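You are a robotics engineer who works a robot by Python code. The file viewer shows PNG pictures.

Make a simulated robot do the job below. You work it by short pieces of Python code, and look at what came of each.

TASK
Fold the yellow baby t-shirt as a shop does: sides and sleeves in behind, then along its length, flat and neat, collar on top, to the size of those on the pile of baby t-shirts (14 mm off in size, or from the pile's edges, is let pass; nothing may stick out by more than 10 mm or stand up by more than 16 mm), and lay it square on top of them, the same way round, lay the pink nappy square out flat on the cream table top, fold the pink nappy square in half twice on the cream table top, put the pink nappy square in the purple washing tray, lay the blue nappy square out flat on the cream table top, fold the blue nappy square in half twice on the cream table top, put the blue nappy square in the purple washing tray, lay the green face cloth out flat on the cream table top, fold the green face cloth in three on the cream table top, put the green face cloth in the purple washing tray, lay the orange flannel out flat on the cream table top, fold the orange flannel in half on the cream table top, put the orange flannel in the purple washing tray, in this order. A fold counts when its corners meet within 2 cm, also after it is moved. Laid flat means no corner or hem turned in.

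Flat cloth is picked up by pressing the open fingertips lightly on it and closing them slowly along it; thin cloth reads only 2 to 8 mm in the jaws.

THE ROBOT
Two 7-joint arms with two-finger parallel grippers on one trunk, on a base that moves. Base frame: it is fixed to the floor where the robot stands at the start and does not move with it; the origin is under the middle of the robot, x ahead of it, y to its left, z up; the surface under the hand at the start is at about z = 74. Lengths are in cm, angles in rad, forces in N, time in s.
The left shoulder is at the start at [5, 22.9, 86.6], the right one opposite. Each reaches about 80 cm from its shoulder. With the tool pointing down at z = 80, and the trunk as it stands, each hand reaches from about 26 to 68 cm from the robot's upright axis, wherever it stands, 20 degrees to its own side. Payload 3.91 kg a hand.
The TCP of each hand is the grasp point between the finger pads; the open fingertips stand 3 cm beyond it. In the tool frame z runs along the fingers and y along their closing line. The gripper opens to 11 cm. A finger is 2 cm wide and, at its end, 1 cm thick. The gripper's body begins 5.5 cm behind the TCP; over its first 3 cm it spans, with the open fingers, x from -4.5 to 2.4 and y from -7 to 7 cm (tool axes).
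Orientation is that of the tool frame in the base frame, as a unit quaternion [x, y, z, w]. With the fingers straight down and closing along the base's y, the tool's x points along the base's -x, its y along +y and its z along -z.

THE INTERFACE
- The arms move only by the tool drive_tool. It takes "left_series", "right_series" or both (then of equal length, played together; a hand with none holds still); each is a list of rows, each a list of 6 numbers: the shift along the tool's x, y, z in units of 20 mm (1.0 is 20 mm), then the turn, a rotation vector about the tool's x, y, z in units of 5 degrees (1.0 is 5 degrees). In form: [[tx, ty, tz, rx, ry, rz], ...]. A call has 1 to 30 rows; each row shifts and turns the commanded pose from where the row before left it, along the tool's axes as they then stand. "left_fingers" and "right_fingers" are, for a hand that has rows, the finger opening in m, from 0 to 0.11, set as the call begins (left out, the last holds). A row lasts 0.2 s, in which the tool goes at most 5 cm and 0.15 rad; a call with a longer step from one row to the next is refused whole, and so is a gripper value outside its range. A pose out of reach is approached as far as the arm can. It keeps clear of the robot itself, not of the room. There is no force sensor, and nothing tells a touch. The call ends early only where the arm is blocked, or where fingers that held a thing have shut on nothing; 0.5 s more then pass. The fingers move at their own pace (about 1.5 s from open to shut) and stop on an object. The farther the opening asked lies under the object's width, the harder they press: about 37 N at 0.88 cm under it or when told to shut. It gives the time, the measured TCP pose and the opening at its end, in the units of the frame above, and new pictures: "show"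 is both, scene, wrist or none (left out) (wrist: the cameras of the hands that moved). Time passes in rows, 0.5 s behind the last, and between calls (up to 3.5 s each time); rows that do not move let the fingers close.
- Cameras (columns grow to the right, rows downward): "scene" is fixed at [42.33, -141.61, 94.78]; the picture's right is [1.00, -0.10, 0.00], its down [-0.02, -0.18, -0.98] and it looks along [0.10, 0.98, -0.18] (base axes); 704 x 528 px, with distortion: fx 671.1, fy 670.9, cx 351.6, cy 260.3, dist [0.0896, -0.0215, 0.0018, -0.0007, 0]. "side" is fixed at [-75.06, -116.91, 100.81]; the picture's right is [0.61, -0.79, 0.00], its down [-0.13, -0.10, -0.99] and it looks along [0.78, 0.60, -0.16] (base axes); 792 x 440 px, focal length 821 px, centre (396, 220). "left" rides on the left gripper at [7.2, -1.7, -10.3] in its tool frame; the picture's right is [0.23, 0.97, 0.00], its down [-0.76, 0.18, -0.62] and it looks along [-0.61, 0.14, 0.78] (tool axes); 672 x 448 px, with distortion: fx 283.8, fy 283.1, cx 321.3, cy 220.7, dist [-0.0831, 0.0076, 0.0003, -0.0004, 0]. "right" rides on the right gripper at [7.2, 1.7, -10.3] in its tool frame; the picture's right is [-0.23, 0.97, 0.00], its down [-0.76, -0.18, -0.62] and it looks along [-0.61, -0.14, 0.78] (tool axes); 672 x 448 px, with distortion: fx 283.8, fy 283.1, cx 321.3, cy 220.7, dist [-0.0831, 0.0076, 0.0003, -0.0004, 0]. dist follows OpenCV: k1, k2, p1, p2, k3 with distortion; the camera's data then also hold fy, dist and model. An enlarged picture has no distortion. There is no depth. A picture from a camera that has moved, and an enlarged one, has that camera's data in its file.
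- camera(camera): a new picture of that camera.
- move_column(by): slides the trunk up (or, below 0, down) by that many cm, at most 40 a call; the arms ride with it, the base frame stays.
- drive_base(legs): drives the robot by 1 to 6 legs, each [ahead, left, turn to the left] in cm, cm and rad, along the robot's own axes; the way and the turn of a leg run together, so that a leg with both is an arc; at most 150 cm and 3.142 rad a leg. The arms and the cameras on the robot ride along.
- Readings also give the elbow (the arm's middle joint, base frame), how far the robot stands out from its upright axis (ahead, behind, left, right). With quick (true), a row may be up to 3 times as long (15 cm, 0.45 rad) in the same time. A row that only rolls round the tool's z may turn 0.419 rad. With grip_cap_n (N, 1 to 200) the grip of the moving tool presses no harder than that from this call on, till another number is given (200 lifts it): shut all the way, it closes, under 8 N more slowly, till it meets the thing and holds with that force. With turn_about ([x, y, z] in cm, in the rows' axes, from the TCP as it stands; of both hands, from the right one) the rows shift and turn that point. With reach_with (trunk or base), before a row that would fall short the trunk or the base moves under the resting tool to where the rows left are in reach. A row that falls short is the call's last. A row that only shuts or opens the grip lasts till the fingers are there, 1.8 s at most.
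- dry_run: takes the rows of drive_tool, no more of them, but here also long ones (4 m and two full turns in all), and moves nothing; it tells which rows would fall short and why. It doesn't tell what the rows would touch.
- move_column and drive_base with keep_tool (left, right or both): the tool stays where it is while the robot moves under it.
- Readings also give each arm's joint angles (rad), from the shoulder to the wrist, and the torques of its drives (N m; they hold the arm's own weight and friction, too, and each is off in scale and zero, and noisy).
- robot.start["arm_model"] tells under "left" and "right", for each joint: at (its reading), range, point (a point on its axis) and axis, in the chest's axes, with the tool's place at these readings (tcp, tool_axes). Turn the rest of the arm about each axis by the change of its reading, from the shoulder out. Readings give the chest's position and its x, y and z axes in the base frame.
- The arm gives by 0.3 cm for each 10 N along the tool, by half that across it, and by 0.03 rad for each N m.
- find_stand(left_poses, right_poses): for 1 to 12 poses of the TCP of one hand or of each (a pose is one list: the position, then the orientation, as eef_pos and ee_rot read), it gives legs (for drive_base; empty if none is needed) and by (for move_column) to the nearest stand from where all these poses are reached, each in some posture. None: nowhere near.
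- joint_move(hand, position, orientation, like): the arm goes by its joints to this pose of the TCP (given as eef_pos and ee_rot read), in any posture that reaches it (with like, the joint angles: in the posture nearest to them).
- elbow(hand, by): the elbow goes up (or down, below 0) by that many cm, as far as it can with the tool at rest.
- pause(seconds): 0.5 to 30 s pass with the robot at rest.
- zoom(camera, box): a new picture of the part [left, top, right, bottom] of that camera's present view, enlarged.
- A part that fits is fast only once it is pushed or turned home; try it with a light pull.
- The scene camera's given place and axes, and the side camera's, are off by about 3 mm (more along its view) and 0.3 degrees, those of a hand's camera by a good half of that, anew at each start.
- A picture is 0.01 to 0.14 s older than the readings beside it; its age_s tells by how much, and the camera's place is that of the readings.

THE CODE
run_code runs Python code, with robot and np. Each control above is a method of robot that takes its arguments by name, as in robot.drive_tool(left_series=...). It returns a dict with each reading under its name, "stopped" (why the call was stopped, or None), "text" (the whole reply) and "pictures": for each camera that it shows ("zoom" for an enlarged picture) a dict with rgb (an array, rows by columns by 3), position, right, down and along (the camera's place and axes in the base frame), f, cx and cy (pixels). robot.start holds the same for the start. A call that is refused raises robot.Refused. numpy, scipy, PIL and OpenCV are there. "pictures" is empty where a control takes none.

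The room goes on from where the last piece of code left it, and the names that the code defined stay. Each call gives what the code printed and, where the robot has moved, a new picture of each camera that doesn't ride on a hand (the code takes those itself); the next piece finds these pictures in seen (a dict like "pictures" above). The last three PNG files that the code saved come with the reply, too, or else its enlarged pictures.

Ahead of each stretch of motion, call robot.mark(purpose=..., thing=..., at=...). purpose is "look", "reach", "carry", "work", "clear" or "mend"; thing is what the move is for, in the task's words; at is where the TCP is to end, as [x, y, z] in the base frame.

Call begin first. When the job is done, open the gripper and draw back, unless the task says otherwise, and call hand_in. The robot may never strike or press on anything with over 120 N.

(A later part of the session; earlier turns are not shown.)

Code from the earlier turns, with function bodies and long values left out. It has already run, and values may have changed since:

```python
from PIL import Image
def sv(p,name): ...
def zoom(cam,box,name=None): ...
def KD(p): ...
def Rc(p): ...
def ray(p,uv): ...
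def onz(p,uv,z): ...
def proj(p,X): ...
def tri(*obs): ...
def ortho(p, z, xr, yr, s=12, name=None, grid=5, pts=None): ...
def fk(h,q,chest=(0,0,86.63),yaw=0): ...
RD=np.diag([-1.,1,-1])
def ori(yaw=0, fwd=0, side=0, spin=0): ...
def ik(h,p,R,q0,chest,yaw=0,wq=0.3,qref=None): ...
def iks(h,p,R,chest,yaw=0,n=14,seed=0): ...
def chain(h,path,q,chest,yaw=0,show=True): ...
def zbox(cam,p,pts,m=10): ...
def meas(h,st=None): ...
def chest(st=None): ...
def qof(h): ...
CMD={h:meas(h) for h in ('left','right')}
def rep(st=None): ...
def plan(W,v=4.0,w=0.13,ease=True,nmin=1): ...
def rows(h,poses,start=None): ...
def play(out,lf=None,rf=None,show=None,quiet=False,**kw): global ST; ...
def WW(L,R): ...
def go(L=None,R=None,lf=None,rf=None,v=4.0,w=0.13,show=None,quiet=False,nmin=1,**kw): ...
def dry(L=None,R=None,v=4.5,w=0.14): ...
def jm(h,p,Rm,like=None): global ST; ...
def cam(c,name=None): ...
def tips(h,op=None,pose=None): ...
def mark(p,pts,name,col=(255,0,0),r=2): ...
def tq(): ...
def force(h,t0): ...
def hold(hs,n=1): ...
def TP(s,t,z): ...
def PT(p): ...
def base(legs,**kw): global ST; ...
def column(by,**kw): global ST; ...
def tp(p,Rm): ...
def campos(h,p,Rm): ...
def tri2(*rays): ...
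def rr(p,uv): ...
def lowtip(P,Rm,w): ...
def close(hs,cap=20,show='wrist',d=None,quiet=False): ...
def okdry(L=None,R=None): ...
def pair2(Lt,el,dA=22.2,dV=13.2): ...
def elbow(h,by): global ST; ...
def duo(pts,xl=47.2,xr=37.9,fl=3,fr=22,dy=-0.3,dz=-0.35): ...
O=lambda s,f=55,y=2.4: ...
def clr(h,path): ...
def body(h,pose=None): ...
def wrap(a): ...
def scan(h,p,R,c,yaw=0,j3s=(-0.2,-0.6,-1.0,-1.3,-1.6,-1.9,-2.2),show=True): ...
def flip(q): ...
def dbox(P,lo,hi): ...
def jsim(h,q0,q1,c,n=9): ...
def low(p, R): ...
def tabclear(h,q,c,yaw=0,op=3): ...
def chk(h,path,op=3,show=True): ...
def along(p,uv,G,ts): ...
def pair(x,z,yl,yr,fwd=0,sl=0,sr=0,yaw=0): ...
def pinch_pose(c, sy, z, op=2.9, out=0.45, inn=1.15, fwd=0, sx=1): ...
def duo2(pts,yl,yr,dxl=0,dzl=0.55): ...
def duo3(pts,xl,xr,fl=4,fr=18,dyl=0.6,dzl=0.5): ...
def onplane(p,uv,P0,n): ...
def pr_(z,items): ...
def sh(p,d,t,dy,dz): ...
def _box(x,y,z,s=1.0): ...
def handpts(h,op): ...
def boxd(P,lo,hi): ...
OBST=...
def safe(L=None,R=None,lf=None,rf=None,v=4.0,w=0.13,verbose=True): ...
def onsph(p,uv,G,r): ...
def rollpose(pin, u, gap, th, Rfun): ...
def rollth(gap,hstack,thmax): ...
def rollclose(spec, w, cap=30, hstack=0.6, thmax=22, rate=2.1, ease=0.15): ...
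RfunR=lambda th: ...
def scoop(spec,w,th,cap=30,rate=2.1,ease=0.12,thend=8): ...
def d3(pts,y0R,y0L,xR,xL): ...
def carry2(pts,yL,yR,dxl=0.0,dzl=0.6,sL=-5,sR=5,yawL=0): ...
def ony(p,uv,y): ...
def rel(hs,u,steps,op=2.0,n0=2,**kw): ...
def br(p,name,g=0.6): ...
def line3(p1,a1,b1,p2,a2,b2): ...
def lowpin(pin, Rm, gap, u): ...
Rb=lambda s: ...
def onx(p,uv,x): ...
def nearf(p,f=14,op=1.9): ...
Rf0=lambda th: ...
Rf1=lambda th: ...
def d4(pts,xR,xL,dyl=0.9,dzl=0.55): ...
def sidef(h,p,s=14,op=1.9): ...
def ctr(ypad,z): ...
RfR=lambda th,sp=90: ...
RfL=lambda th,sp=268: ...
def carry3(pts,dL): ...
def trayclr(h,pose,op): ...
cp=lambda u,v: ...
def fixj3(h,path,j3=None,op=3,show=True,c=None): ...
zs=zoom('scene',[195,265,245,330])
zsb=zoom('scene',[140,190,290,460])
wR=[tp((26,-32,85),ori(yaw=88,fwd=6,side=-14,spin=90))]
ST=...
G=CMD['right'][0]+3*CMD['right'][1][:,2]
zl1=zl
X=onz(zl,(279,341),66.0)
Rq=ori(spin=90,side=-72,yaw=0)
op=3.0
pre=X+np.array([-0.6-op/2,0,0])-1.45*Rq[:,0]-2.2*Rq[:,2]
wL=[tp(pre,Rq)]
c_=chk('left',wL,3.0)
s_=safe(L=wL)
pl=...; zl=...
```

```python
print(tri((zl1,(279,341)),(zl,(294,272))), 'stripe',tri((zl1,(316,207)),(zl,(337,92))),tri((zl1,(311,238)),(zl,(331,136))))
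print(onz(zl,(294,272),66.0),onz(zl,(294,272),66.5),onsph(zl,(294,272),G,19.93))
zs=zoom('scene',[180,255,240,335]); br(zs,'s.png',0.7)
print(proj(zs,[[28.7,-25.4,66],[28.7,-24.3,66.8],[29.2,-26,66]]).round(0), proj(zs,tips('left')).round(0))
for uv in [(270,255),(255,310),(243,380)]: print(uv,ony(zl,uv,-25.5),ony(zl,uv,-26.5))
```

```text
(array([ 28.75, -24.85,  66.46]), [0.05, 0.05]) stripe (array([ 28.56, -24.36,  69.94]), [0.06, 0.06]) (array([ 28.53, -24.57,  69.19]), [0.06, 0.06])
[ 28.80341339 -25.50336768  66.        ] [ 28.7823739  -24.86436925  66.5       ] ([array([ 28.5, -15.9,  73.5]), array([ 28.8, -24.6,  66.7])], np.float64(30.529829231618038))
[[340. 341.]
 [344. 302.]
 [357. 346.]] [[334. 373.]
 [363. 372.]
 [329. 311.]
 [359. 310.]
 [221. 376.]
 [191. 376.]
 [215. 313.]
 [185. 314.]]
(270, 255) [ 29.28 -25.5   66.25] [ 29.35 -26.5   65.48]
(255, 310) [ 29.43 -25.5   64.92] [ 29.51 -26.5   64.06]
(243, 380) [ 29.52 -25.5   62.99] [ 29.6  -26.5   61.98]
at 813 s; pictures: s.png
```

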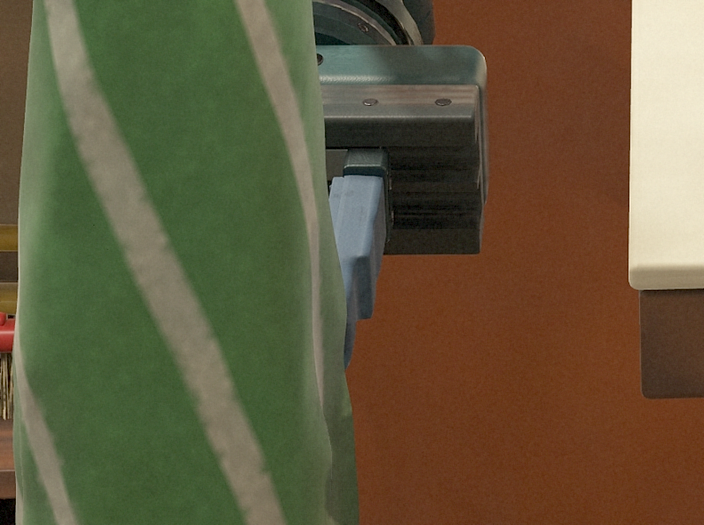

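```python
X=np.array([28.75,-24.8,66.5]); xt,zt=Rq[:,0],Rq[:,2]
a=X+np.array([-0.65-op/2,0,0])-1.6*xt
b=X+np.array([0.55-op/2,0,0])
wL=[tp(a-0.6*zt,Rq),tp(a+1.9*zt,Rq),tp(b-1.5*xt+2.0*zt,Rq),tp(b+0.85*xt+2.0*zt,Rq)]
if okdry(L=wL) and chk('left',wL,3.0,show=False)>2:
    robot.mark(purpose='reach',thing='green face cloth',at=list(wL[-1][0]))
    go(L=wL,v=[1.0,1.0,0.5,0.8])
    pl=cam('left','l.png'); zl=zoom('left',[230,90,410,230]); br(zl,'a.png',0.7)
```

```text
left [ 27.78 -24.02  67.65] d [-0.02  0.09  0.03] 0.1deg open 3.02 q [ 1.11  0.91 -1.66  2.09 -0.76  0.31 -1.38] elb [17. 21. 82.]
right [ 25.33 -32.21  87.95] d [0.06 0.08 0.06] 0.2deg open 0.2 q [ 1.93  0.58 -1.32  2.23  1.83 -1.66 -1.43] elb [ 23. -63. 101.]
t 815.0 chest [-6.52, -25.07, 90.88] stopped None
at 815 s; pictures: scene, side, l.png, a.png
```

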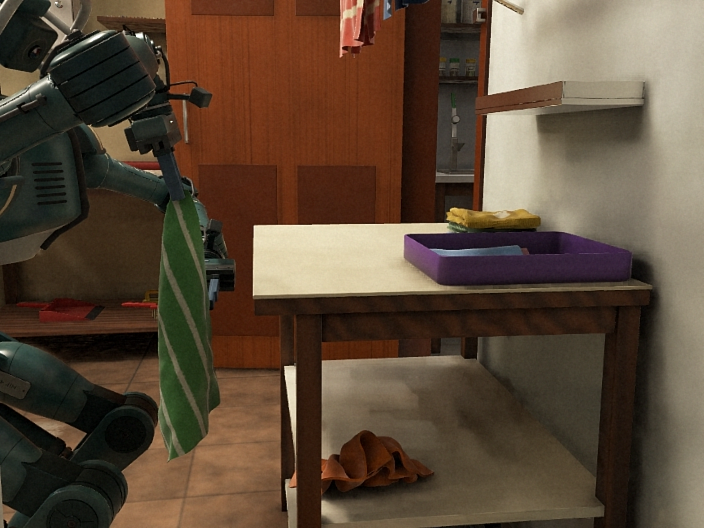

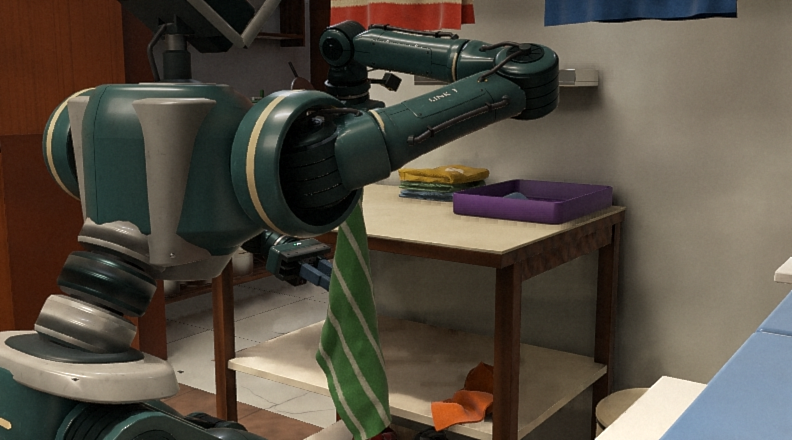

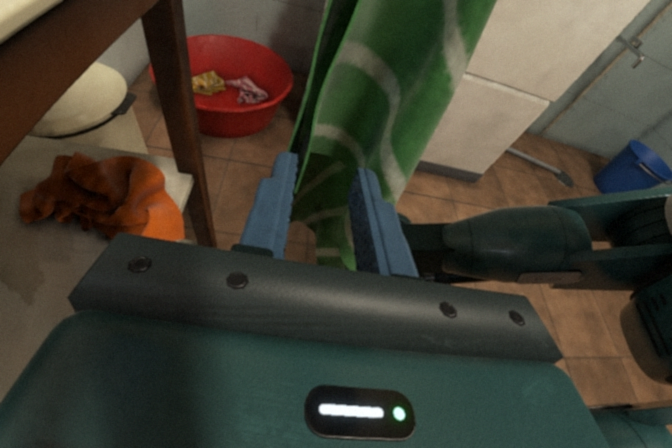

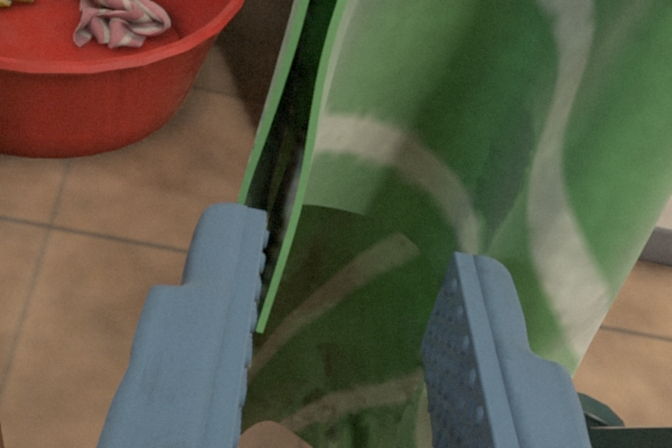

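```python
p,Rm=meas('left')
zl2=zl
X3=tri((zl1,(279,341)),(zl,(260,332))); print(X3,(Rm.T@(X3[0]-p)).round(2))
S3=tri((zl1,(311,238)),(zl,(312,150))); print(S3,(Rm.T@(S3[0]-p)).round(2))
for z in (66.0,66.5): Q=onz(zl,(260,332),z); print(z,Q.round(2),(Rm.T@(Q-p)).round(2))
```

```text
(array([ 28.8 , -26.3 ,  65.36]), [0.12, 0.12]) [-1.47 -1.02  2.88]
(array([ 28.32, -31.68,  65.11]), [0.1, 0.1]) [-0.04 -0.54  8.07]
66.0 [ 28.96 -25.78  66.  ] [-1.02 -1.18  2.19]
66.5 [ 28.98 -25.38  66.5 ] [-0.67 -1.2   1.65]
at 815 s; pictures: none, as the robot has not moved
```

```python
close(['left'],cap=30,d={'left':tuple(np.array([0.6,0,0])+0.35*zt-0.25*xt)},show=None)
zl=zoom('left',[230,90,410,230]); br(zl,'a.png',0.7); zd=zoom('side',[270,235,400,320]); br(zd,'d.png',0.7)
```

```text
left [ 28.43 -24.27  67.33] d [0.03 0.1  0.06] 0.1deg open 0.17 q [ 1.1   0.89 -1.64  2.06 -0.76  0.33 -1.38] elb [17. 21. 81.]
right [ 25.33 -32.22  87.93] d [0.06 0.07 0.04] 0.3deg open 0.2 q [ 1.93  0.58 -1.32  2.23  1.83 -1.66 -1.43] elb [ 23. -64. 101.]
t 816.8 chest [-6.52, -25.07, 90.88] stopped None
at 817 s; pictures: scene, side, a.png, d.png
```

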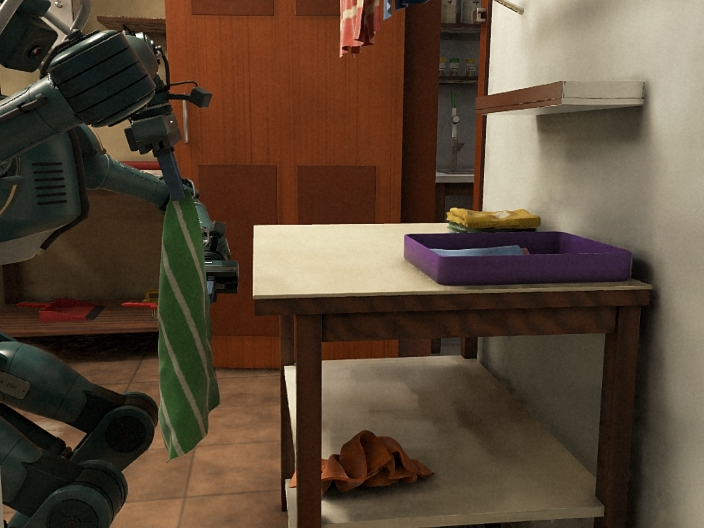

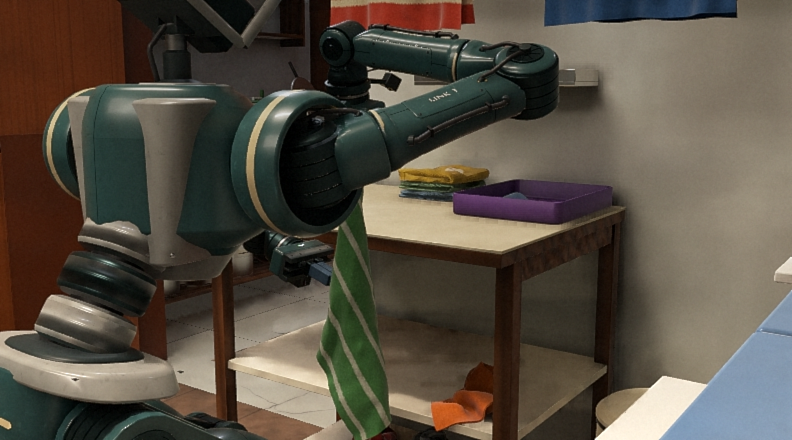

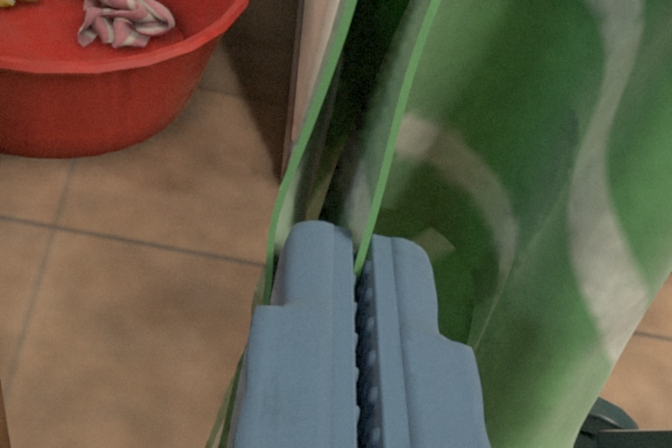

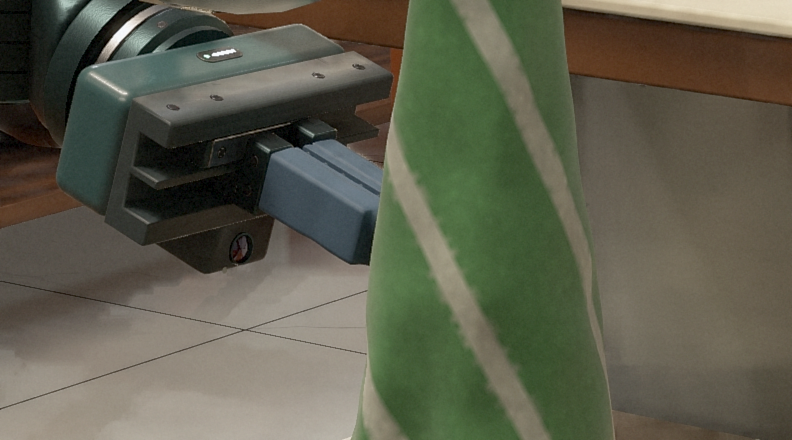

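```python
wL=[tp((28.2,-22.0,69.5),ori(yaw=0,side=-62,spin=90)),tp((27.6,-17.3,76.5),ori(side=-36,spin=90)),tp((27,-15.8,83),ori(side=-6,fwd=3,spin=90))]
wR=[tp((26.2,-32.5,84.6),ori(yaw=64,fwd=5,side=-13,spin=90)),tp((26.6,-33.4,83.8),ori(yaw=32,fwd=4,side=-12,spin=90)),tp((27,-34.2,83),ori(fwd=3,side=-12,spin=90))]
print([np.linalg.norm((a[0]+3*a[1][:,2])-(b[0]+3*b[1][:,2])).round(1) for a,b in zip(wL,wR)])
c_=chk('left',wL,0.3); s=safe(L=wL,R=wR)
if c_>2 and okdry(L=wL,R=wR) and min(s)>1.5:
    robot.mark(purpose='work',thing='green face cloth',at=list(wL[-1][0]))
    go(L=wL,R=wR,v=2.6,w=0.12)
zd=zoom('side',[260,160,450,400],'d.png'); pl=cam('left','l.png'); pr=cam('right','r.png')
```

```text
[np.float64(18.5), np.float64(17.7), np.float64(18.4)]
[ 1.3   1.05 -1.67  2.19 -1.04  0.48 -0.98] elb [15. 24. 86.] wr [28. -3. 80.] [2.4, 7.2, 19.1, 25.0, 33.1]
[ 1.7   1.04 -1.58  2.27 -1.23  1.01 -0.39] elb [16. 23. 93.] wr [28. -4. 94.] [8.1, 13.3, 26.1, 29.7, 40.0]
[ 2.15  0.69 -1.68  2.15 -1.1   1.44 -0.14] elb [ 20.  16. 104.] wr [ 26. -14. 105.] [12.3, 17.6, 34.6, 32.8, 46.8]
hand-hand [13.9 14.4 14.8 13.4 11.5  9.8  8.5  7.6  6.3  5.2  4.4  3.6  2.9] {}
left [ 26.85 -15.43  86.1 ] d [0.01 0.06 0.12] 0.2deg open 0.17 q [ 2.36  0.65 -1.91  2.15 -0.99  1.29 -0.23] elb [ 17.  15. 109.]
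right [ 26.9  -33.54  85.99] d [0.06 0.04 0.06] 0.2deg open 0.2 q [ 2.07  0.44 -1.61  2.02  2.   -1.74 -0.02] elb [ 24. -60. 105.]
t 820.8 chest [-6.51, -25.04, 90.93] stopped None
at 822 s; pictures: scene, side, d.png, l.png, r.png
```

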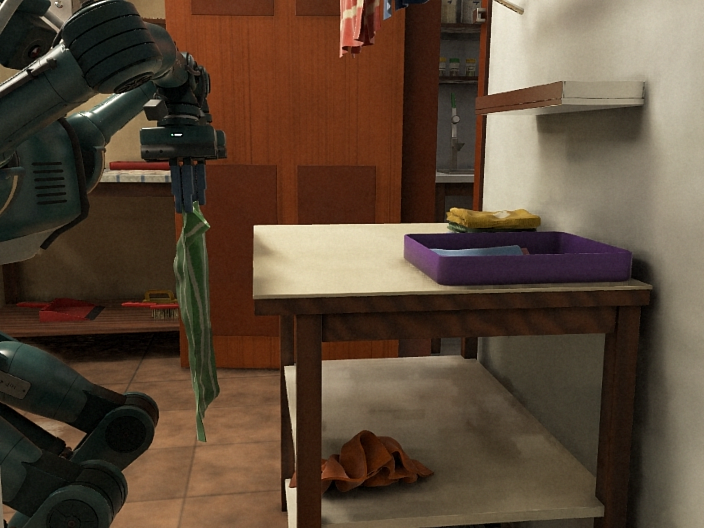

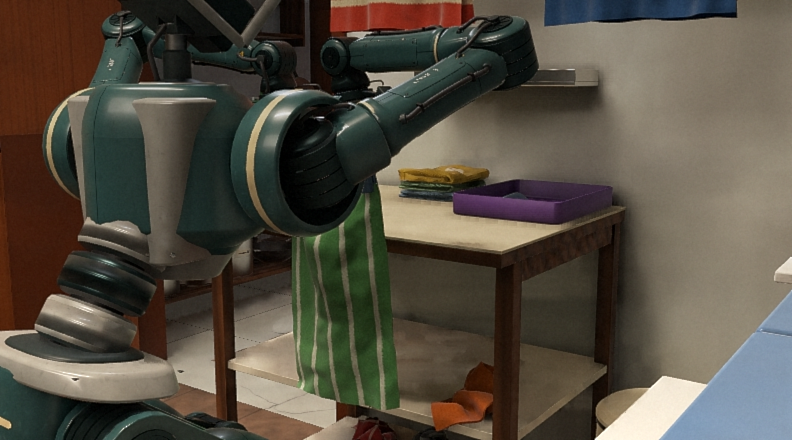

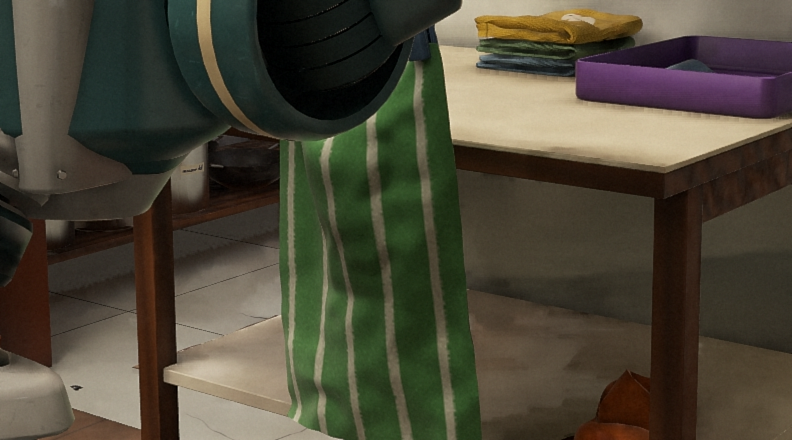

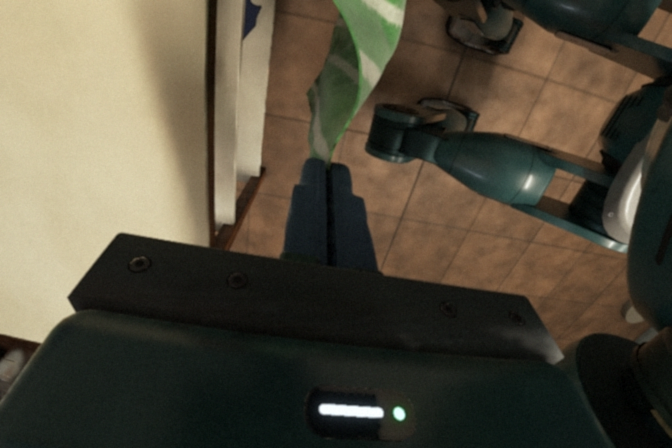

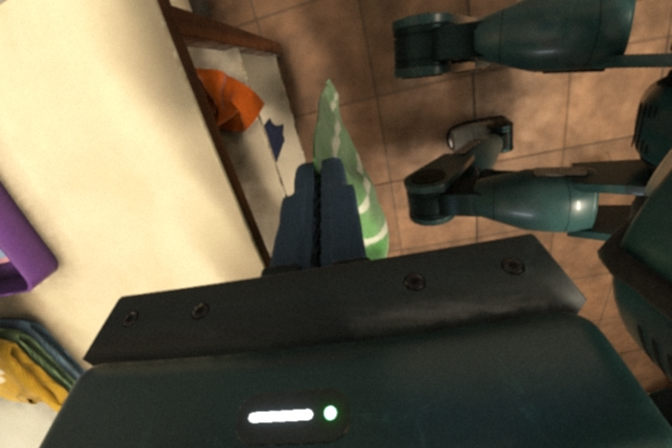

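```python
zd=zoom('side',[275,350,415,430]); br(zd,'d.png',0.7); zs=zoom('scene',[160,380,250,450]); br(zs,'s.png',0.7); zs2=zoom('scene',[160,190,230,290]); br(zs2,'s2.png',0.7)
```

```text
at 823 s; pictures: d.png, s.png, s2.png
```

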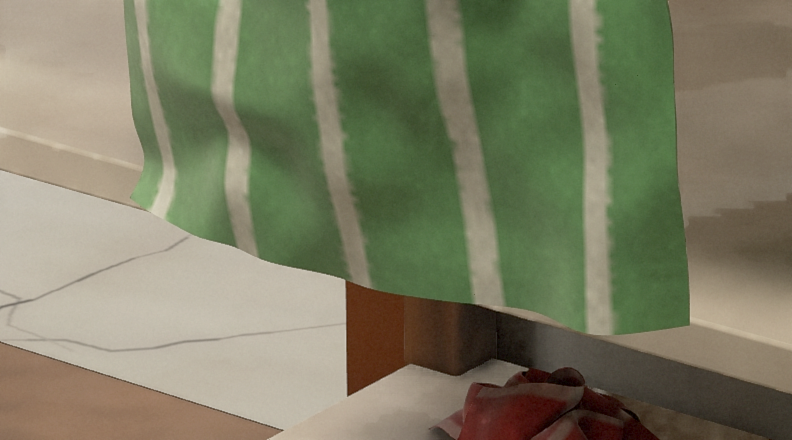

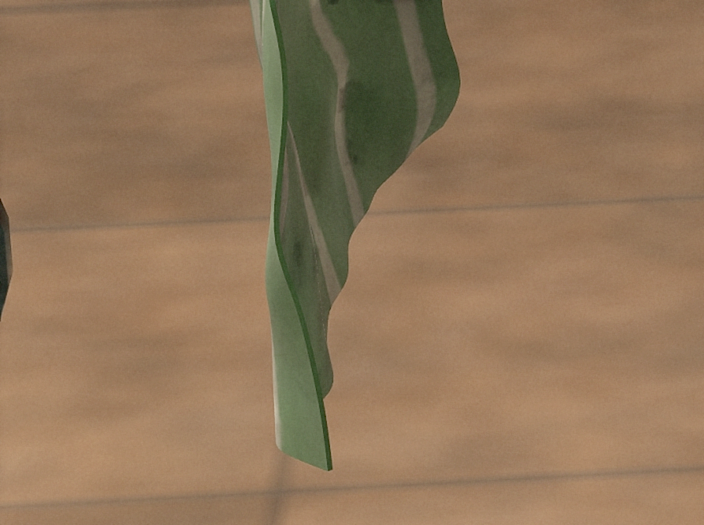

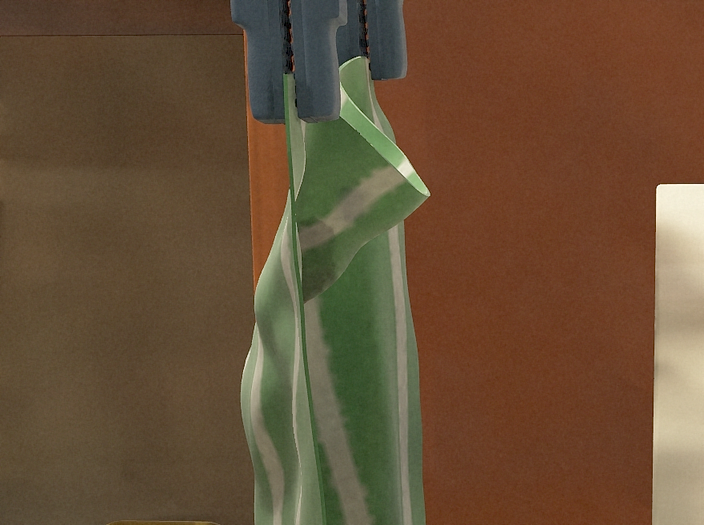

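```python
import linecache, inspect
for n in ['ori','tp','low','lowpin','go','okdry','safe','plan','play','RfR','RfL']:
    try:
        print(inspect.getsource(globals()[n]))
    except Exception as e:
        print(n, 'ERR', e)
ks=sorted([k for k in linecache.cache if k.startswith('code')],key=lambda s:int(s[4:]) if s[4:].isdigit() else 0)
print(ks[-8:])
rep()
```

```text
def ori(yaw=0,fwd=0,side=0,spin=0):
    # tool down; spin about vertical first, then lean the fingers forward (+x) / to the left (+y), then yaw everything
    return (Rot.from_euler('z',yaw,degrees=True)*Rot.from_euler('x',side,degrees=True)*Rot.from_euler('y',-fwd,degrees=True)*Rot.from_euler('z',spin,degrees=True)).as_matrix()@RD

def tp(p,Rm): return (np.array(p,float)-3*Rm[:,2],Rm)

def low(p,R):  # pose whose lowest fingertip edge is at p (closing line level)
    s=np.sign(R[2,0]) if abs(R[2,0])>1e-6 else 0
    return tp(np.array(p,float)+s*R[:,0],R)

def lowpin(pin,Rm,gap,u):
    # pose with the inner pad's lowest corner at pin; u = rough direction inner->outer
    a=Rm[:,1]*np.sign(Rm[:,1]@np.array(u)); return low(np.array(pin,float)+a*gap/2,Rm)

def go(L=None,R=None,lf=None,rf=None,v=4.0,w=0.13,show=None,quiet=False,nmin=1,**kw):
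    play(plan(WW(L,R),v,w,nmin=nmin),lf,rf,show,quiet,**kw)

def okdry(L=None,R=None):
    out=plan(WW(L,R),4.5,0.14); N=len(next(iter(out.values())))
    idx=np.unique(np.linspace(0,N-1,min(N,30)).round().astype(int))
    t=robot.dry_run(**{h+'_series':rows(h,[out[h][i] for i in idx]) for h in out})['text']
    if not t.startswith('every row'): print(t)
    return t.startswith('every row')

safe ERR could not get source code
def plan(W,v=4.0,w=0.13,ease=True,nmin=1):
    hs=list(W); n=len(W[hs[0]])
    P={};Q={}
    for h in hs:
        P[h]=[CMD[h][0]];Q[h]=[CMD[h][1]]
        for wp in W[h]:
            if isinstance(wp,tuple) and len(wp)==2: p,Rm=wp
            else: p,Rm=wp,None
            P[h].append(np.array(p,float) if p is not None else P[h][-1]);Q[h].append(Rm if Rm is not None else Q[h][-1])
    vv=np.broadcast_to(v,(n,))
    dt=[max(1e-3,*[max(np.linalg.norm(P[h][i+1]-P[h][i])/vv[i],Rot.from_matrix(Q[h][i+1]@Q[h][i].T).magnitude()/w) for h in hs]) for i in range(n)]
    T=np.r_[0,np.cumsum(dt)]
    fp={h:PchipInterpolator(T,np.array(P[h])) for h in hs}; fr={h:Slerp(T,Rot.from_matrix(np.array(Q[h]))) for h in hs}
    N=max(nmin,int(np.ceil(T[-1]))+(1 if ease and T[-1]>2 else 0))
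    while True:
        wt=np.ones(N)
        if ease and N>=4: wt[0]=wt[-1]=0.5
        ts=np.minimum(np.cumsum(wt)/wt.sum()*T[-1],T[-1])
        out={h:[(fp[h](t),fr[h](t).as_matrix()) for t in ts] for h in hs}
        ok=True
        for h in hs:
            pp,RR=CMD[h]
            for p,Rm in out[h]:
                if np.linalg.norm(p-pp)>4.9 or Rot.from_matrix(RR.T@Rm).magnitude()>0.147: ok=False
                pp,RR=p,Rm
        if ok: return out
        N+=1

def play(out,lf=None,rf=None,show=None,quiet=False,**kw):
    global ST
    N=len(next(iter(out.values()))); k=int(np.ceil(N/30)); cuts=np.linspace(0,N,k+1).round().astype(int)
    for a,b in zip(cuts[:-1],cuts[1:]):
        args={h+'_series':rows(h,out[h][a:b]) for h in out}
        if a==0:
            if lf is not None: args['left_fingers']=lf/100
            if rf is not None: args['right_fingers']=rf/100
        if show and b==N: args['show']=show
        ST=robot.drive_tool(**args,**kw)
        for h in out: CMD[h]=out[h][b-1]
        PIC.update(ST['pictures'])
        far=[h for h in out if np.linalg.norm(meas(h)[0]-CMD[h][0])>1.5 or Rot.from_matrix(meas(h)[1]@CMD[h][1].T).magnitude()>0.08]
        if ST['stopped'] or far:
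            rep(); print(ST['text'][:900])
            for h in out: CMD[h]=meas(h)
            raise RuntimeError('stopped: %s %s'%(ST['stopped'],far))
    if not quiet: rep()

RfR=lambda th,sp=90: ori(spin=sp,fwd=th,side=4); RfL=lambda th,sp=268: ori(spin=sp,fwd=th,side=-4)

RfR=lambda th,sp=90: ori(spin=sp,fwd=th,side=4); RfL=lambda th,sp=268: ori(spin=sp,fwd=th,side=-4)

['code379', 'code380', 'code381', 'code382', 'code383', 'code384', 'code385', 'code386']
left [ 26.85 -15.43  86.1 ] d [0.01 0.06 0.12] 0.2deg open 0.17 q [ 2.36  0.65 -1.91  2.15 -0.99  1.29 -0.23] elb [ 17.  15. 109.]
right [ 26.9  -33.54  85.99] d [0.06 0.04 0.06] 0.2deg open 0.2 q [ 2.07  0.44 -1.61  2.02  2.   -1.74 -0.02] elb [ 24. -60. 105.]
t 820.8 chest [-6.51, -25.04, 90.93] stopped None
at 823 s; pictures: none, as the robot has not moved
```

```python
ps=cam('scene','s.png'); pd2=cam('side','d.png')
```

```text
at 823 s; pictures: s.png, d.png
```

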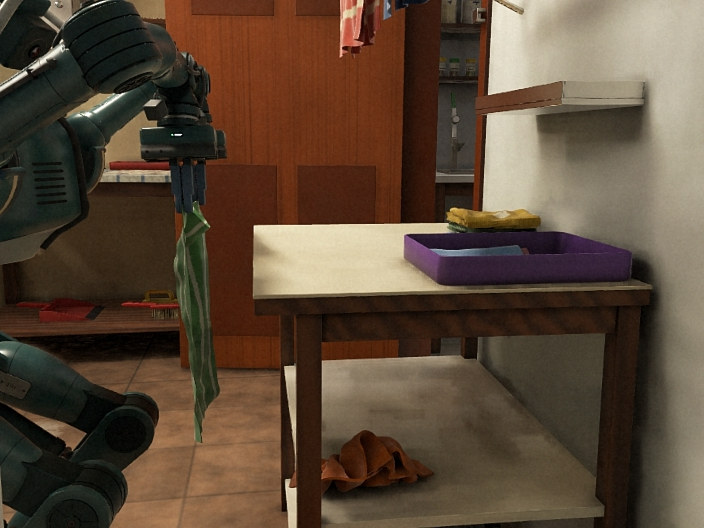

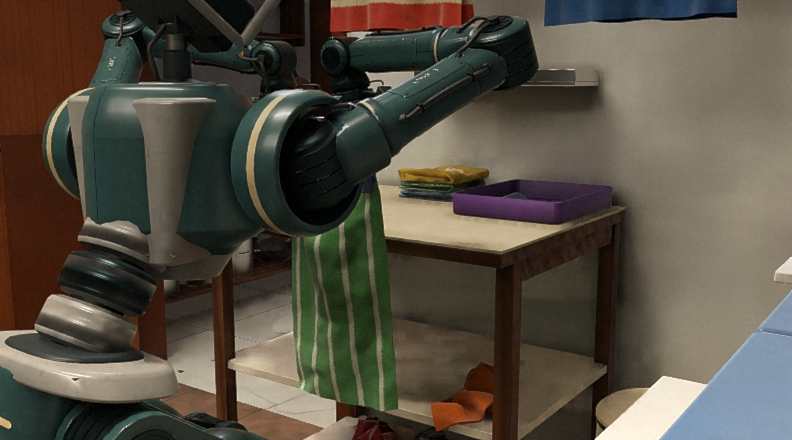

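```python
zd=zoom('side',[280,330,420,425]); br(zd,'d.png',0.7)
zs=zoom('scene',[160,370,260,455]); br(zs,'s.png',0.7)
pl=cam('left'); pr=cam('right')
Image.fromarray(np.vstack([pl['rgb'],pr['rgb']])).save('w.png')
```

```text
at 823 s; pictures: d.png, s.png, w.png
```

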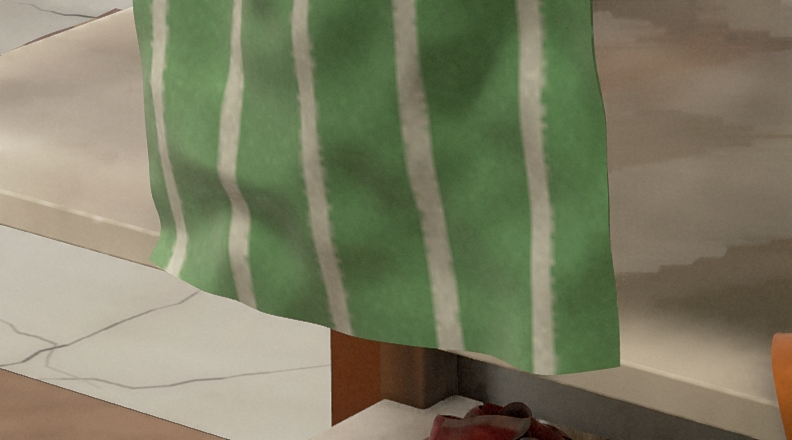

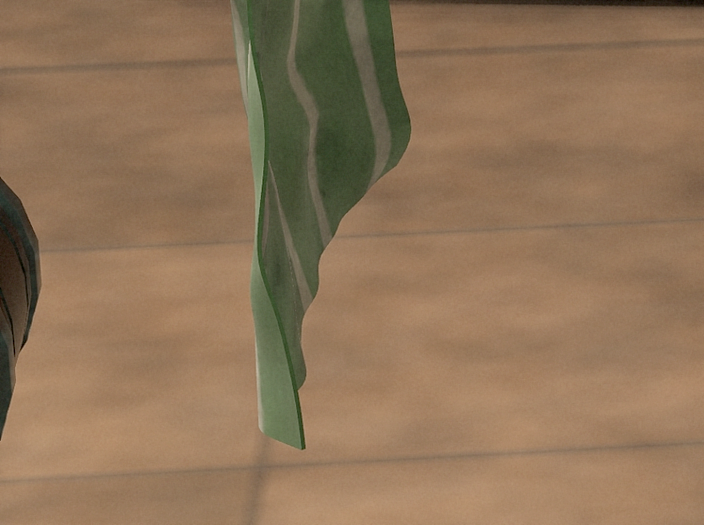

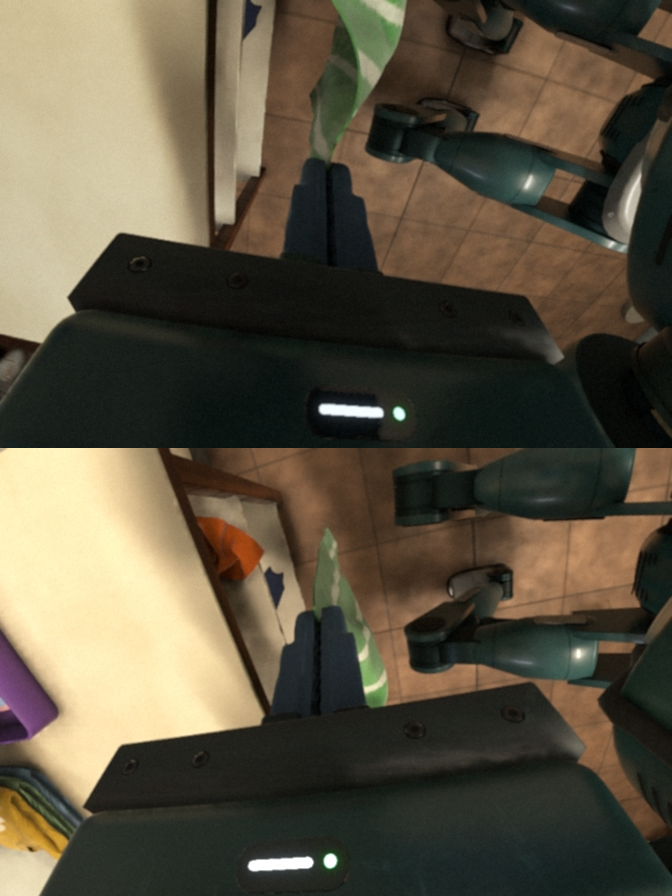

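```python
BR,r1=tri((zd,(620,366)),(zs,(303,449))); print(BR,r1)
S1,r1=tri((zd,(543,375)),(zs,(260,430))); print(S1,r1)
# march along the hem at about the same height
for uv in [(620,366),(543,375),(452,350),(343,333),(247,304),(173,274),(151,263)]:
    print(uv,[onx(zd,uv,x) for x in (26.5,28,30)])
for uv in [(303,449),(260,430),(303,388),(312,300),(328,243),(378,178),(410,140)]:
    print(uv,onz(zs,uv,47.3).round(2),onz(zs,uv,48.5).round(2))
print(tri((zd,(151,263)),(zs,(410,140))),tri((zd,(173,274)),(zs,(378,178))),tri((zd,(247,304)),(zs,(328,243))),tri((zd,(343,333)),(zs,(312,300))),tri((zd,(452,350)),(zs,(303,388))))
```

```text
[ 28.56 -38.28  47.13] [0.15, 0.15]
[ 27.14 -35.87  46.62] [0.17, 0.17]
(620, 366) [array([ 26.5 , -39.8 ,  48.33]), array([ 28.  , -38.66,  47.56]), array([ 30.  , -37.14,  46.52])]
(543, 375) [array([ 26.5 , -36.32,  47.12]), array([ 28.  , -35.13,  46.33]), array([ 30.  , -33.54,  45.27])]
(452, 350) [array([ 26.5 , -32.07,  47.02]), array([ 28.  , -30.82,  46.23]), array([ 30.  , -29.15,  45.17])]
(343, 333) [array([ 26.5 , -26.76,  46.38]), array([ 28.  , -25.43,  45.58]), array([ 30.  , -23.65,  44.5 ])]
(247, 304) [array([ 26.5 , -21.88,  46.36]), array([ 28.  , -20.48,  45.55]), array([ 30.  , -18.61,  44.48])]
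(173, 274) [array([ 26.5 , -17.99,  46.65]), array([ 28.  , -16.53,  45.85]), array([ 30.  , -14.58,  44.79])]
(151, 263) [array([ 26.5 , -16.81,  46.83]), array([ 28.  , -15.34,  46.03]), array([ 30.  , -13.36,  44.97])]
(303, 449) [ 28.62 -39.01  47.3 ] [ 28.97 -41.6   48.5 ]
(260, 430) [ 27.38 -37.76  47.3 ] [ 27.76 -40.39  48.5 ]
(303, 388) [ 28.19 -35.28  47.3 ] [ 28.55 -37.96  48.5 ]
(312, 300) [ 27.76 -29.45  47.3 ] [ 28.13 -32.29  48.5 ]
(328, 243) [ 27.76 -25.38  47.3 ] [ 28.12 -28.32  48.5 ]
(378, 178) [ 28.69 -20.48  47.3 ] [ 29.04 -23.54  48.5 ]
(410, 140) [ 29.36 -17.44  47.3 ] [ 29.69 -20.58  48.5 ]
(array([ 28.99, -14.29,  45.79]), [0.29, 0.29]) (array([ 28.23, -16.31,  45.7 ]), [0.03, 0.03]) (array([ 27.26, -21.22,  45.78]), [0.17, 0.17]) (array([ 27.33, -26.04,  45.9 ]), [0.04, 0.04]) (array([ 27.73, -31.18,  45.95]), [0.44, 0.44])
at 823 s; pictures: none, as the robot has not moved
```

```python
print(OBST)
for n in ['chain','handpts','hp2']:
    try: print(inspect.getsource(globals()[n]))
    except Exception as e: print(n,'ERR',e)
def sim(paths,chests,q0=None,yaw=0):
    # paths {hand:[poses]}, chests: one chest position for each pose
    out={}
    for h,path in paths.items():
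        q=qof(h) if q0 is None else q0[h]; print(h)
        for (p,R),c in zip(path,chests):
            q,e,a,pts=ik(h,p,R,q,np.array(c,float),yaw)
            print('  tip',(p+3*R[:,2]).round(1),q.round(2),'err %.2f %.1f'%(e,a),'elb',pts[3].round(0),'wr',pts[5].round(0),'reach %.0f'%np.linalg.norm(pts[5]-pts[1]))
        out[h]=q
    return out
def ypair(c,z,ang,sp,fL=0,fR=0,s=0,dzl=0.5):
    # hem direction from right hand to left hand: +y at ang 0, +x at ang -90; fL,fR lean along the hem; s lean across it
    u=np.array([-np.sin(np.radians(ang)),np.cos(np.radians(ang)),0]); c=np.array([c[0],c[1],z])
    return tp(c+u*sp/2+[0,0,dzl],ori(yaw=ang,fwd=s,side=0,spin=0)@np.linalg.inv(RD)@ori(side=fL,spin=90)),tp(c-u*sp/2,ori(yaw=ang,fwd=s,side=0,spin=0)@np.linalg.inv(RD)@ori(side=fR,spin=90))
P=[ypair((30,25),83,0,18.4,-6,-12,3,0),ypair((35,34),83,-25,19.5,-3,-8,2),ypair((43,36),82.5,-60,20.5,0,-4,1),ypair((51,32),81.5,-90,21,2,0,0),ypair((51,22),80.5,-90,21.3,2,0),ypair((51,13),79.5,-90,21.3,2,0),ypair((51,-7),79,-90,21.3,2,0),ypair((51,-15),75,-90,21.3,2,0)]
C=[(-0.3,25,90.9)]*6+[(-0.3,-5,90.9)]*2
sim({'left':[p[0] for p in P],'right':[p[1] for p in P]},C)
```

```text
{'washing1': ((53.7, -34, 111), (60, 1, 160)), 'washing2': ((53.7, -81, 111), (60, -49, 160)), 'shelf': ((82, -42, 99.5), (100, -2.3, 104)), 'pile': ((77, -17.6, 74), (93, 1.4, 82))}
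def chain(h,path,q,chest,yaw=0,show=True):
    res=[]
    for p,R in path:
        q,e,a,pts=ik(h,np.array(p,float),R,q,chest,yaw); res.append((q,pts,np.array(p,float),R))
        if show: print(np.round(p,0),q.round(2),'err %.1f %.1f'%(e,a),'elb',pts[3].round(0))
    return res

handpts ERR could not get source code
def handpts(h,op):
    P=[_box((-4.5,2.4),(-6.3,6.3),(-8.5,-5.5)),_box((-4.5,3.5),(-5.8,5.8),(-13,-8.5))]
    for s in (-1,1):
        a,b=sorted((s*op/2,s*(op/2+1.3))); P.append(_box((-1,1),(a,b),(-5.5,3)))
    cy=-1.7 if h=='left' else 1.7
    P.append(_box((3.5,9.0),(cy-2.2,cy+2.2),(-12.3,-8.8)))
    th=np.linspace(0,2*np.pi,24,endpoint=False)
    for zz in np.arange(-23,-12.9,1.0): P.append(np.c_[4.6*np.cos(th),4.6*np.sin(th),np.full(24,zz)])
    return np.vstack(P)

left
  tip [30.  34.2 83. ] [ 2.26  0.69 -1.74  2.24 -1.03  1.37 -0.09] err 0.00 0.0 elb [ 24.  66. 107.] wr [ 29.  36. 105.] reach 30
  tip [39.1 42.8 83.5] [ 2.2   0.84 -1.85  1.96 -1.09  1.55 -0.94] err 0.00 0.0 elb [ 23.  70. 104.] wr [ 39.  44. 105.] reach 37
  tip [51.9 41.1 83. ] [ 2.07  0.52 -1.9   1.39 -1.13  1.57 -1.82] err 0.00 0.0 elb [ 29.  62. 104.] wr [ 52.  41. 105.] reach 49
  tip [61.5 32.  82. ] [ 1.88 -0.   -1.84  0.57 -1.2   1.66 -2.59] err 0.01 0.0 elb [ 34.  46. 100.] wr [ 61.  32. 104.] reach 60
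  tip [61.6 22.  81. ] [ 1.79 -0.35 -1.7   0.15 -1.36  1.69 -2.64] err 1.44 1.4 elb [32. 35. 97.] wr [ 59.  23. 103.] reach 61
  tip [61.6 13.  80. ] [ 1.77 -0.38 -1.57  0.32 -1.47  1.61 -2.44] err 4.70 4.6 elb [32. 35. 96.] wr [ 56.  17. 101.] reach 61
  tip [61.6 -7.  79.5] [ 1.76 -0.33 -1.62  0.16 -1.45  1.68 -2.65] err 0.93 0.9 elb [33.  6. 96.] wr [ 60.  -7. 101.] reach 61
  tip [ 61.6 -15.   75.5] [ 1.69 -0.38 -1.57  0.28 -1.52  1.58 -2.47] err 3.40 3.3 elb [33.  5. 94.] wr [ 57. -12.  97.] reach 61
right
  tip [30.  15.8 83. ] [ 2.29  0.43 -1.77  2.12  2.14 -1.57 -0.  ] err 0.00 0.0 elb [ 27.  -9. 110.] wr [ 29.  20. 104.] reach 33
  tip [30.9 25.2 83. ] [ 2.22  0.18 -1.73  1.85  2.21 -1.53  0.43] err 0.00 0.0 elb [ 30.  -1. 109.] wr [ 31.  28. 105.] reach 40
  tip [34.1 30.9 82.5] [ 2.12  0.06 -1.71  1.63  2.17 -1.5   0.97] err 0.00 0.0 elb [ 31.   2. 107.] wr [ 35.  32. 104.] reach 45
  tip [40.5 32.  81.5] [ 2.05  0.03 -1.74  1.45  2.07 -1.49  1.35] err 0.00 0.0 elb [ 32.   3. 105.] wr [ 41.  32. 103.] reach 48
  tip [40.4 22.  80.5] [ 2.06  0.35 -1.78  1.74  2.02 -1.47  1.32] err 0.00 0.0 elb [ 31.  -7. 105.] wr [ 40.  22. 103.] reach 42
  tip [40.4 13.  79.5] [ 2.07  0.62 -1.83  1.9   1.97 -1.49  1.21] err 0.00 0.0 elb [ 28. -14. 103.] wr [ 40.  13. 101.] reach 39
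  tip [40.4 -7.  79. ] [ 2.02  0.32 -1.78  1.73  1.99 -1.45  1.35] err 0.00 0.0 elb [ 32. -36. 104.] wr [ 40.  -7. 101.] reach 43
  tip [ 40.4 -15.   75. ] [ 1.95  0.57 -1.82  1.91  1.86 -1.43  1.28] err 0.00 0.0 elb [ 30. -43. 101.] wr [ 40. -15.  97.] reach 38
at 823 s; pictures: none, as the robot has not moved
```

```python
rep()
P=[ypair((36,33),83,0,18.4,-6,-12,3,0),ypair((39,36),83,-25,19.5,-3,-8,2),ypair((45,36),82.5,-60,20.5,0,-4,1),ypair((51,32),81.5,-90,21,3,0,0),ypair((51,22),80.5,-90,21.3,3,0),ypair((51,13),79.5,-90,21.3,3,0),ypair((51,-7),79,-90,21.3,3,0),ypair((51,-15),75,-90,21.3,3,0)]
for cx_,cy_ in [(7,18),(7,14)]:
    C=[(cx_,cy_,90.9)]*6+[(cx_,-14,90.9)]*2
    sim({'left':[p[0] for p in P],'right':[p[1] for p in P]},C)
```

```text
left [ 26.85 -15.43  86.1 ] d [0.01 0.06 0.12] 0.2deg open 0.17 q [ 2.36  0.65 -1.91  2.15 -0.99  1.29 -0.23] elb [ 17.  15. 109.]
right [ 26.9  -33.54  85.99] d [0.06 0.04 0.06] 0.2deg open 0.2 q [ 2.07  0.44 -1.61  2.02  2.   -1.74 -0.02] elb [ 24. -60. 105.]
t 820.8 chest [-6.51, -25.04, 90.93] stopped None
left
  tip [36.  42.2 83. ] [ 2.34  1.27 -1.81  2.36 -1.06  1.64 -0.46] err 0.01 0.0 elb [20. 70. 98.] wr [ 35.  44. 105.] reach 27
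  tip [43.1 44.8 83.5] [ 2.3   1.14 -1.91  2.07 -1.13  1.67 -1.1 ] err 0.00 0.0 elb [ 23.  68. 100.] wr [ 43.  46. 105.] reach 35
  tip [53.9 41.1 83. ] [ 2.15  0.8  -1.93  1.67 -1.17  1.6  -1.81] err 0.00 0.0 elb [ 32.  62. 103.] wr [ 54.  41. 105.] reach 44
  tip [61.5 32.  82. ] [ 2.01  0.44 -1.86  1.31 -1.2   1.55 -2.33] err 0.00 0.0 elb [ 38.  52. 103.] wr [ 60.  32. 104.] reach 51
  tip [61.6 22.  81. ] [ 1.97  0.18 -1.84  1.15 -1.18  1.53 -2.23] err 0.00 0.0 elb [ 41.  45. 102.] wr [ 60.  22. 103.] reach 53
  tip [61.6 13.  80. ] [ 1.9  -0.1  -1.8   0.87 -1.2   1.56 -2.21] err 0.00 0.0 elb [ 41.  36. 100.] wr [ 60.  13. 102.] reach 57
  tip [61.6 -7.  79.5] [ 1.94  0.27 -1.84  1.23 -1.22  1.51 -2.24] err 0.00 0.0 elb [ 40.  15. 101.] wr [ 60.  -7. 101.] reach 52
  tip [ 61.6 -15.   75.5] [ 1.84  0.06 -1.81  1.07 -1.28  1.48 -2.16] err 0.00 0.0 elb [42.  9. 99.] wr [ 60. -15.  97.] reach 54
right
  tip [36.  23.8 83. ] [ 2.22 -0.05 -1.67  1.73  2.18 -1.58  0.12] err 0.00 0.0 elb [ 37.  -1. 109.] wr [ 35.  28. 104.] reach 43
  tip [34.9 27.2 83. ] [ 2.18 -0.11 -1.64  1.64  2.22 -1.55  0.55] err 0.00 0.0 elb [ 37.   0. 108.] wr [ 35.  30. 105.] reach 45
  tip [36.1 30.9 82.5] [ 2.11 -0.16 -1.62  1.53  2.17 -1.51  1.12] err 0.00 0.0 elb [ 38.   2. 106.] wr [ 37.  32. 104.] reach 47
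  tip [40.5 32.  81.5] [ 2.06 -0.16 -1.64  1.45  2.07 -1.49  1.57] err 0.00 0.0 elb [ 39.   2. 105.] wr [ 41.  32. 104.] reach 48
  tip [40.4 22.  80.5] [ 2.07  0.16 -1.68  1.81  2.05 -1.44  1.59] err 0.00 0.0 elb [ 39.  -8. 105.] wr [ 40.  22. 103.] reach 41
  tip [40.4 13.  79.5] [ 2.08  0.45 -1.73  2.05  2.01 -1.44  1.53] err 0.00 0.0 elb [ 37. -17. 105.] wr [ 40.  13. 102.] reach 35
  tip [40.4 -7.  79. ] [ 2.03  0.06 -1.68  1.74  2.02 -1.42  1.62] err 0.00 0.0 elb [ 40. -37. 105.] wr [ 40.  -7. 101.] reach 42
  tip [ 40.4 -15.   75. ] [ 1.97  0.31 -1.75  2.    1.9  -1.37  1.62] err 0.00 0.0 elb [ 40. -45. 102.] wr [ 40. -15.  97.] reach 36
left
  tip [36.  42.2 83. ] [ 2.35  1.4  -1.82  2.33 -1.09  1.74 -0.59] err 0.00 0.0 elb [17. 67. 96.] wr [ 35.  44. 105.] reach 28
  tip [43.1 44.8 83.5] [ 2.33  1.24 -1.94  2.04 -1.16  1.73 -1.21] err 0.00 0.0 elb [21. 66. 99.] wr [ 43.  46. 105.] reach 35
  tip [53.9 41.1 83. ] [ 2.17  0.88 -1.95  1.65 -1.19  1.62 -1.9 ] err 0.00 0.0 elb [ 30.  60. 102.] wr [ 54.  41. 105.] reach 44
  tip [61.5 32.  82. ] [ 2.02  0.54 -1.87  1.34 -1.22  1.56 -2.39] err 0.00 0.0 elb [ 37.  51. 102.] wr [ 60.  32. 104.] reach 50
  tip [61.6 22.  81. ] [ 1.98  0.29 -1.85  1.23 -1.19  1.53 -2.26] err 0.00 0.0 elb [ 40.  44. 102.] wr [ 60.  22. 103.] reach 52
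  tip [61.6 13.  80. ] [ 1.93  0.04 -1.83  1.02 -1.18  1.53 -2.2 ] err 0.00 0.0 elb [ 41.  36. 101.] wr [ 60.  13. 102.] reach 55
  tip [61.6 -7.  79.5] [ 1.95  0.27 -1.84  1.23 -1.22  1.51 -2.24] err 0.00 0.0 elb [ 40.  15. 102.] wr [ 60.  -7. 101.] reach 52
  tip [ 61.6 -15.   75.5] [ 1.84  0.06 -1.81  1.07 -1.27  1.48 -2.16] err 0.00 0.0 elb [42.  9. 99.] wr [ 60. -15.  97.] reach 54
right
  tip [36.  23.8 83. ] [ 2.2  -0.18 -1.65  1.58  2.17 -1.61  0.11] err 0.00 0.0 elb [ 36.  -1. 109.] wr [ 35.  28. 104.] reach 46
  tip [34.9 27.2 83. ] [ 2.16 -0.24 -1.62  1.48  2.2  -1.59  0.53] err 0.01 0.0 elb [ 37.   0. 107.] wr [ 35.  30. 105.] reach 48
  tip [36.1 30.9 82.5] [ 2.1  -0.29 -1.6   1.36  2.16 -1.55  1.1 ] err 0.01 0.0 elb [ 37.   2. 105.] wr [ 37.  32. 104.] reach 50
  tip [40.5 32.  81.5] [ 2.03 -0.29 -1.62  1.27  2.04 -1.53  1.55] err 0.01 0.0 elb [ 38.   2. 104.] wr [ 41.  32. 103.] reach 51
  tip [40.4 22.  80.5] [ 2.05  0.03 -1.66  1.69  2.04 -1.46  1.61] err 0.00 0.0 elb [ 40.  -8. 105.] wr [ 40.  22. 103.] reach 44
  tip [40.4 13.  79.5] [ 2.06  0.32 -1.7   1.96  2.02 -1.43  1.57] err 0.00 0.0 elb [ 39. -17. 105.] wr [ 40.  13. 102.] reach 37
  tip [40.4 -7.  79. ] [ 2.03  0.06 -1.68  1.74  2.01 -1.43  1.62] err 0.00 0.0 elb [ 40. -37. 104.] wr [ 40.  -7. 101.] reach 42
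  tip [ 40.4 -15.   75. ] [ 1.97  0.31 -1.75  2.    1.9  -1.37  1.62] err 0.00 0.0 elb [ 40. -45. 102.] wr [ 40. -15.  97.] reach 36
at 823 s; pictures: none, as the robot has not moved
```

```python
robot.mark(purpose='carry',thing='green face cloth',at=[61.6,33,84.5])
bx,by,bh=ST['robot x, y, heading']; print(bx,by,bh)
base([[0,17-by,-bh]])
P=[ypair((29.5,26),83,-20,19.0,-4,-9,2,0.1),ypair((34,33),82.5,-55,20.2,-1,-5,1,0.3),ypair((37.8,33),82,-90,21,3,0,0)]
wL=[p[0] for p in P]; wR=[p[1] for p in P]
s=safe(L=wL,R=wR); print(s); clr('left',wL); clr('right',wR)
if okdry(L=wL,R=wR) and min(s)>1.5:
    go(L=wL,R=wR,v=2.6,w=0.12)
    ps=cam('scene'); zs=zoom('scene',[170,130,370,400],'s.png'); pl=cam('left'); pr=cam('right')
    Image.fromarray(np.vstack([pl['rgb'],pr['rgb']])).save('w.png')
```

```text
-6.25 -25.23 -0.003
[-6.45, 17.37, 0.006] [38.0, 30.0, 47.0, 40.0]
left [26.7  27.35 86.05] d [0. 0. 0.] 0.0deg open 0.17 q [ 2.36  0.66 -1.91  2.15 -0.99  1.29 -0.23] elb [ 17.  58. 109.]
right [26.92  9.23 85.96] d [0. 0. 0.] 0.0deg open 0.2 q [ 2.07  0.44 -1.61  2.02  2.   -1.74 -0.02] elb [ 24. -17. 105.]
t 827.5 chest [-6.56, 17.33, 90.93] stopped None
hand-hand [3.1 3.6 3.9 3.8 3.8 4.2 4.7 5.2 5.7 5.9 6.  6.2 6.5 6.7] {}
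(np.float64(3.130410219290261), np.float64(26.08676102533446))
[ 2.21  0.83 -1.87  1.96 -1.09  1.51 -0.86] elb [ 16.  62. 104.] wrist [ 32.6  36.6 105. ] cam [31.8 28.6 96.9]
[ 2.11  0.7  -1.92  1.56 -1.15  1.58 -1.75] elb [ 20.  59. 103.] wrist [ 42.4  39.3 104.8] cam [37.4 33.6 96.3]
[ 2.02  0.46 -1.87  1.29 -1.2   1.56 -2.38] elb [ 24.  52. 103.] wrist [ 47.1  33.  104.5] cam [40.4 31.3 95.4]
[ 2.19  0.18 -1.74  1.81  2.18 -1.56  0.31] elb [ 24.  -9. 109.] wrist [ 26.7  20.6 104.7] cam [22.5 13.1 97.2]
[ 2.11 -0.07 -1.67  1.55  2.18 -1.53  0.95] elb [ 25.  -1. 107.] wrist [ 27.1  28.6 104.4] cam [19.7 25.3 96.3]
[ 2.06 -0.21 -1.64  1.37  2.07 -1.51  1.55] elb [ 25.   3. 105.] wrist [ 27.3  33.  104. ] cam [20.1 34.7 95.3]
left [48.16 32.92 85.46] d [ 0.02 -0.08 -0.04] 0.3deg open 0.17 q [ 1.99  0.46 -1.82  1.29 -1.24  1.59 -2.37] elb [ 25.  53. 102.]
right [27.2  32.98 85.  ] d [-0.1  -0.02  0.  ] 0.4deg open 0.2 q [ 2.18 -0.23 -1.76  1.37  2.23 -1.41  1.48] elb [ 23.   3. 108.]
t 832.6 chest [-6.56, 17.29, 90.94] stopped None
at 834 s; pictures: scene, side, s.png, w.png
```

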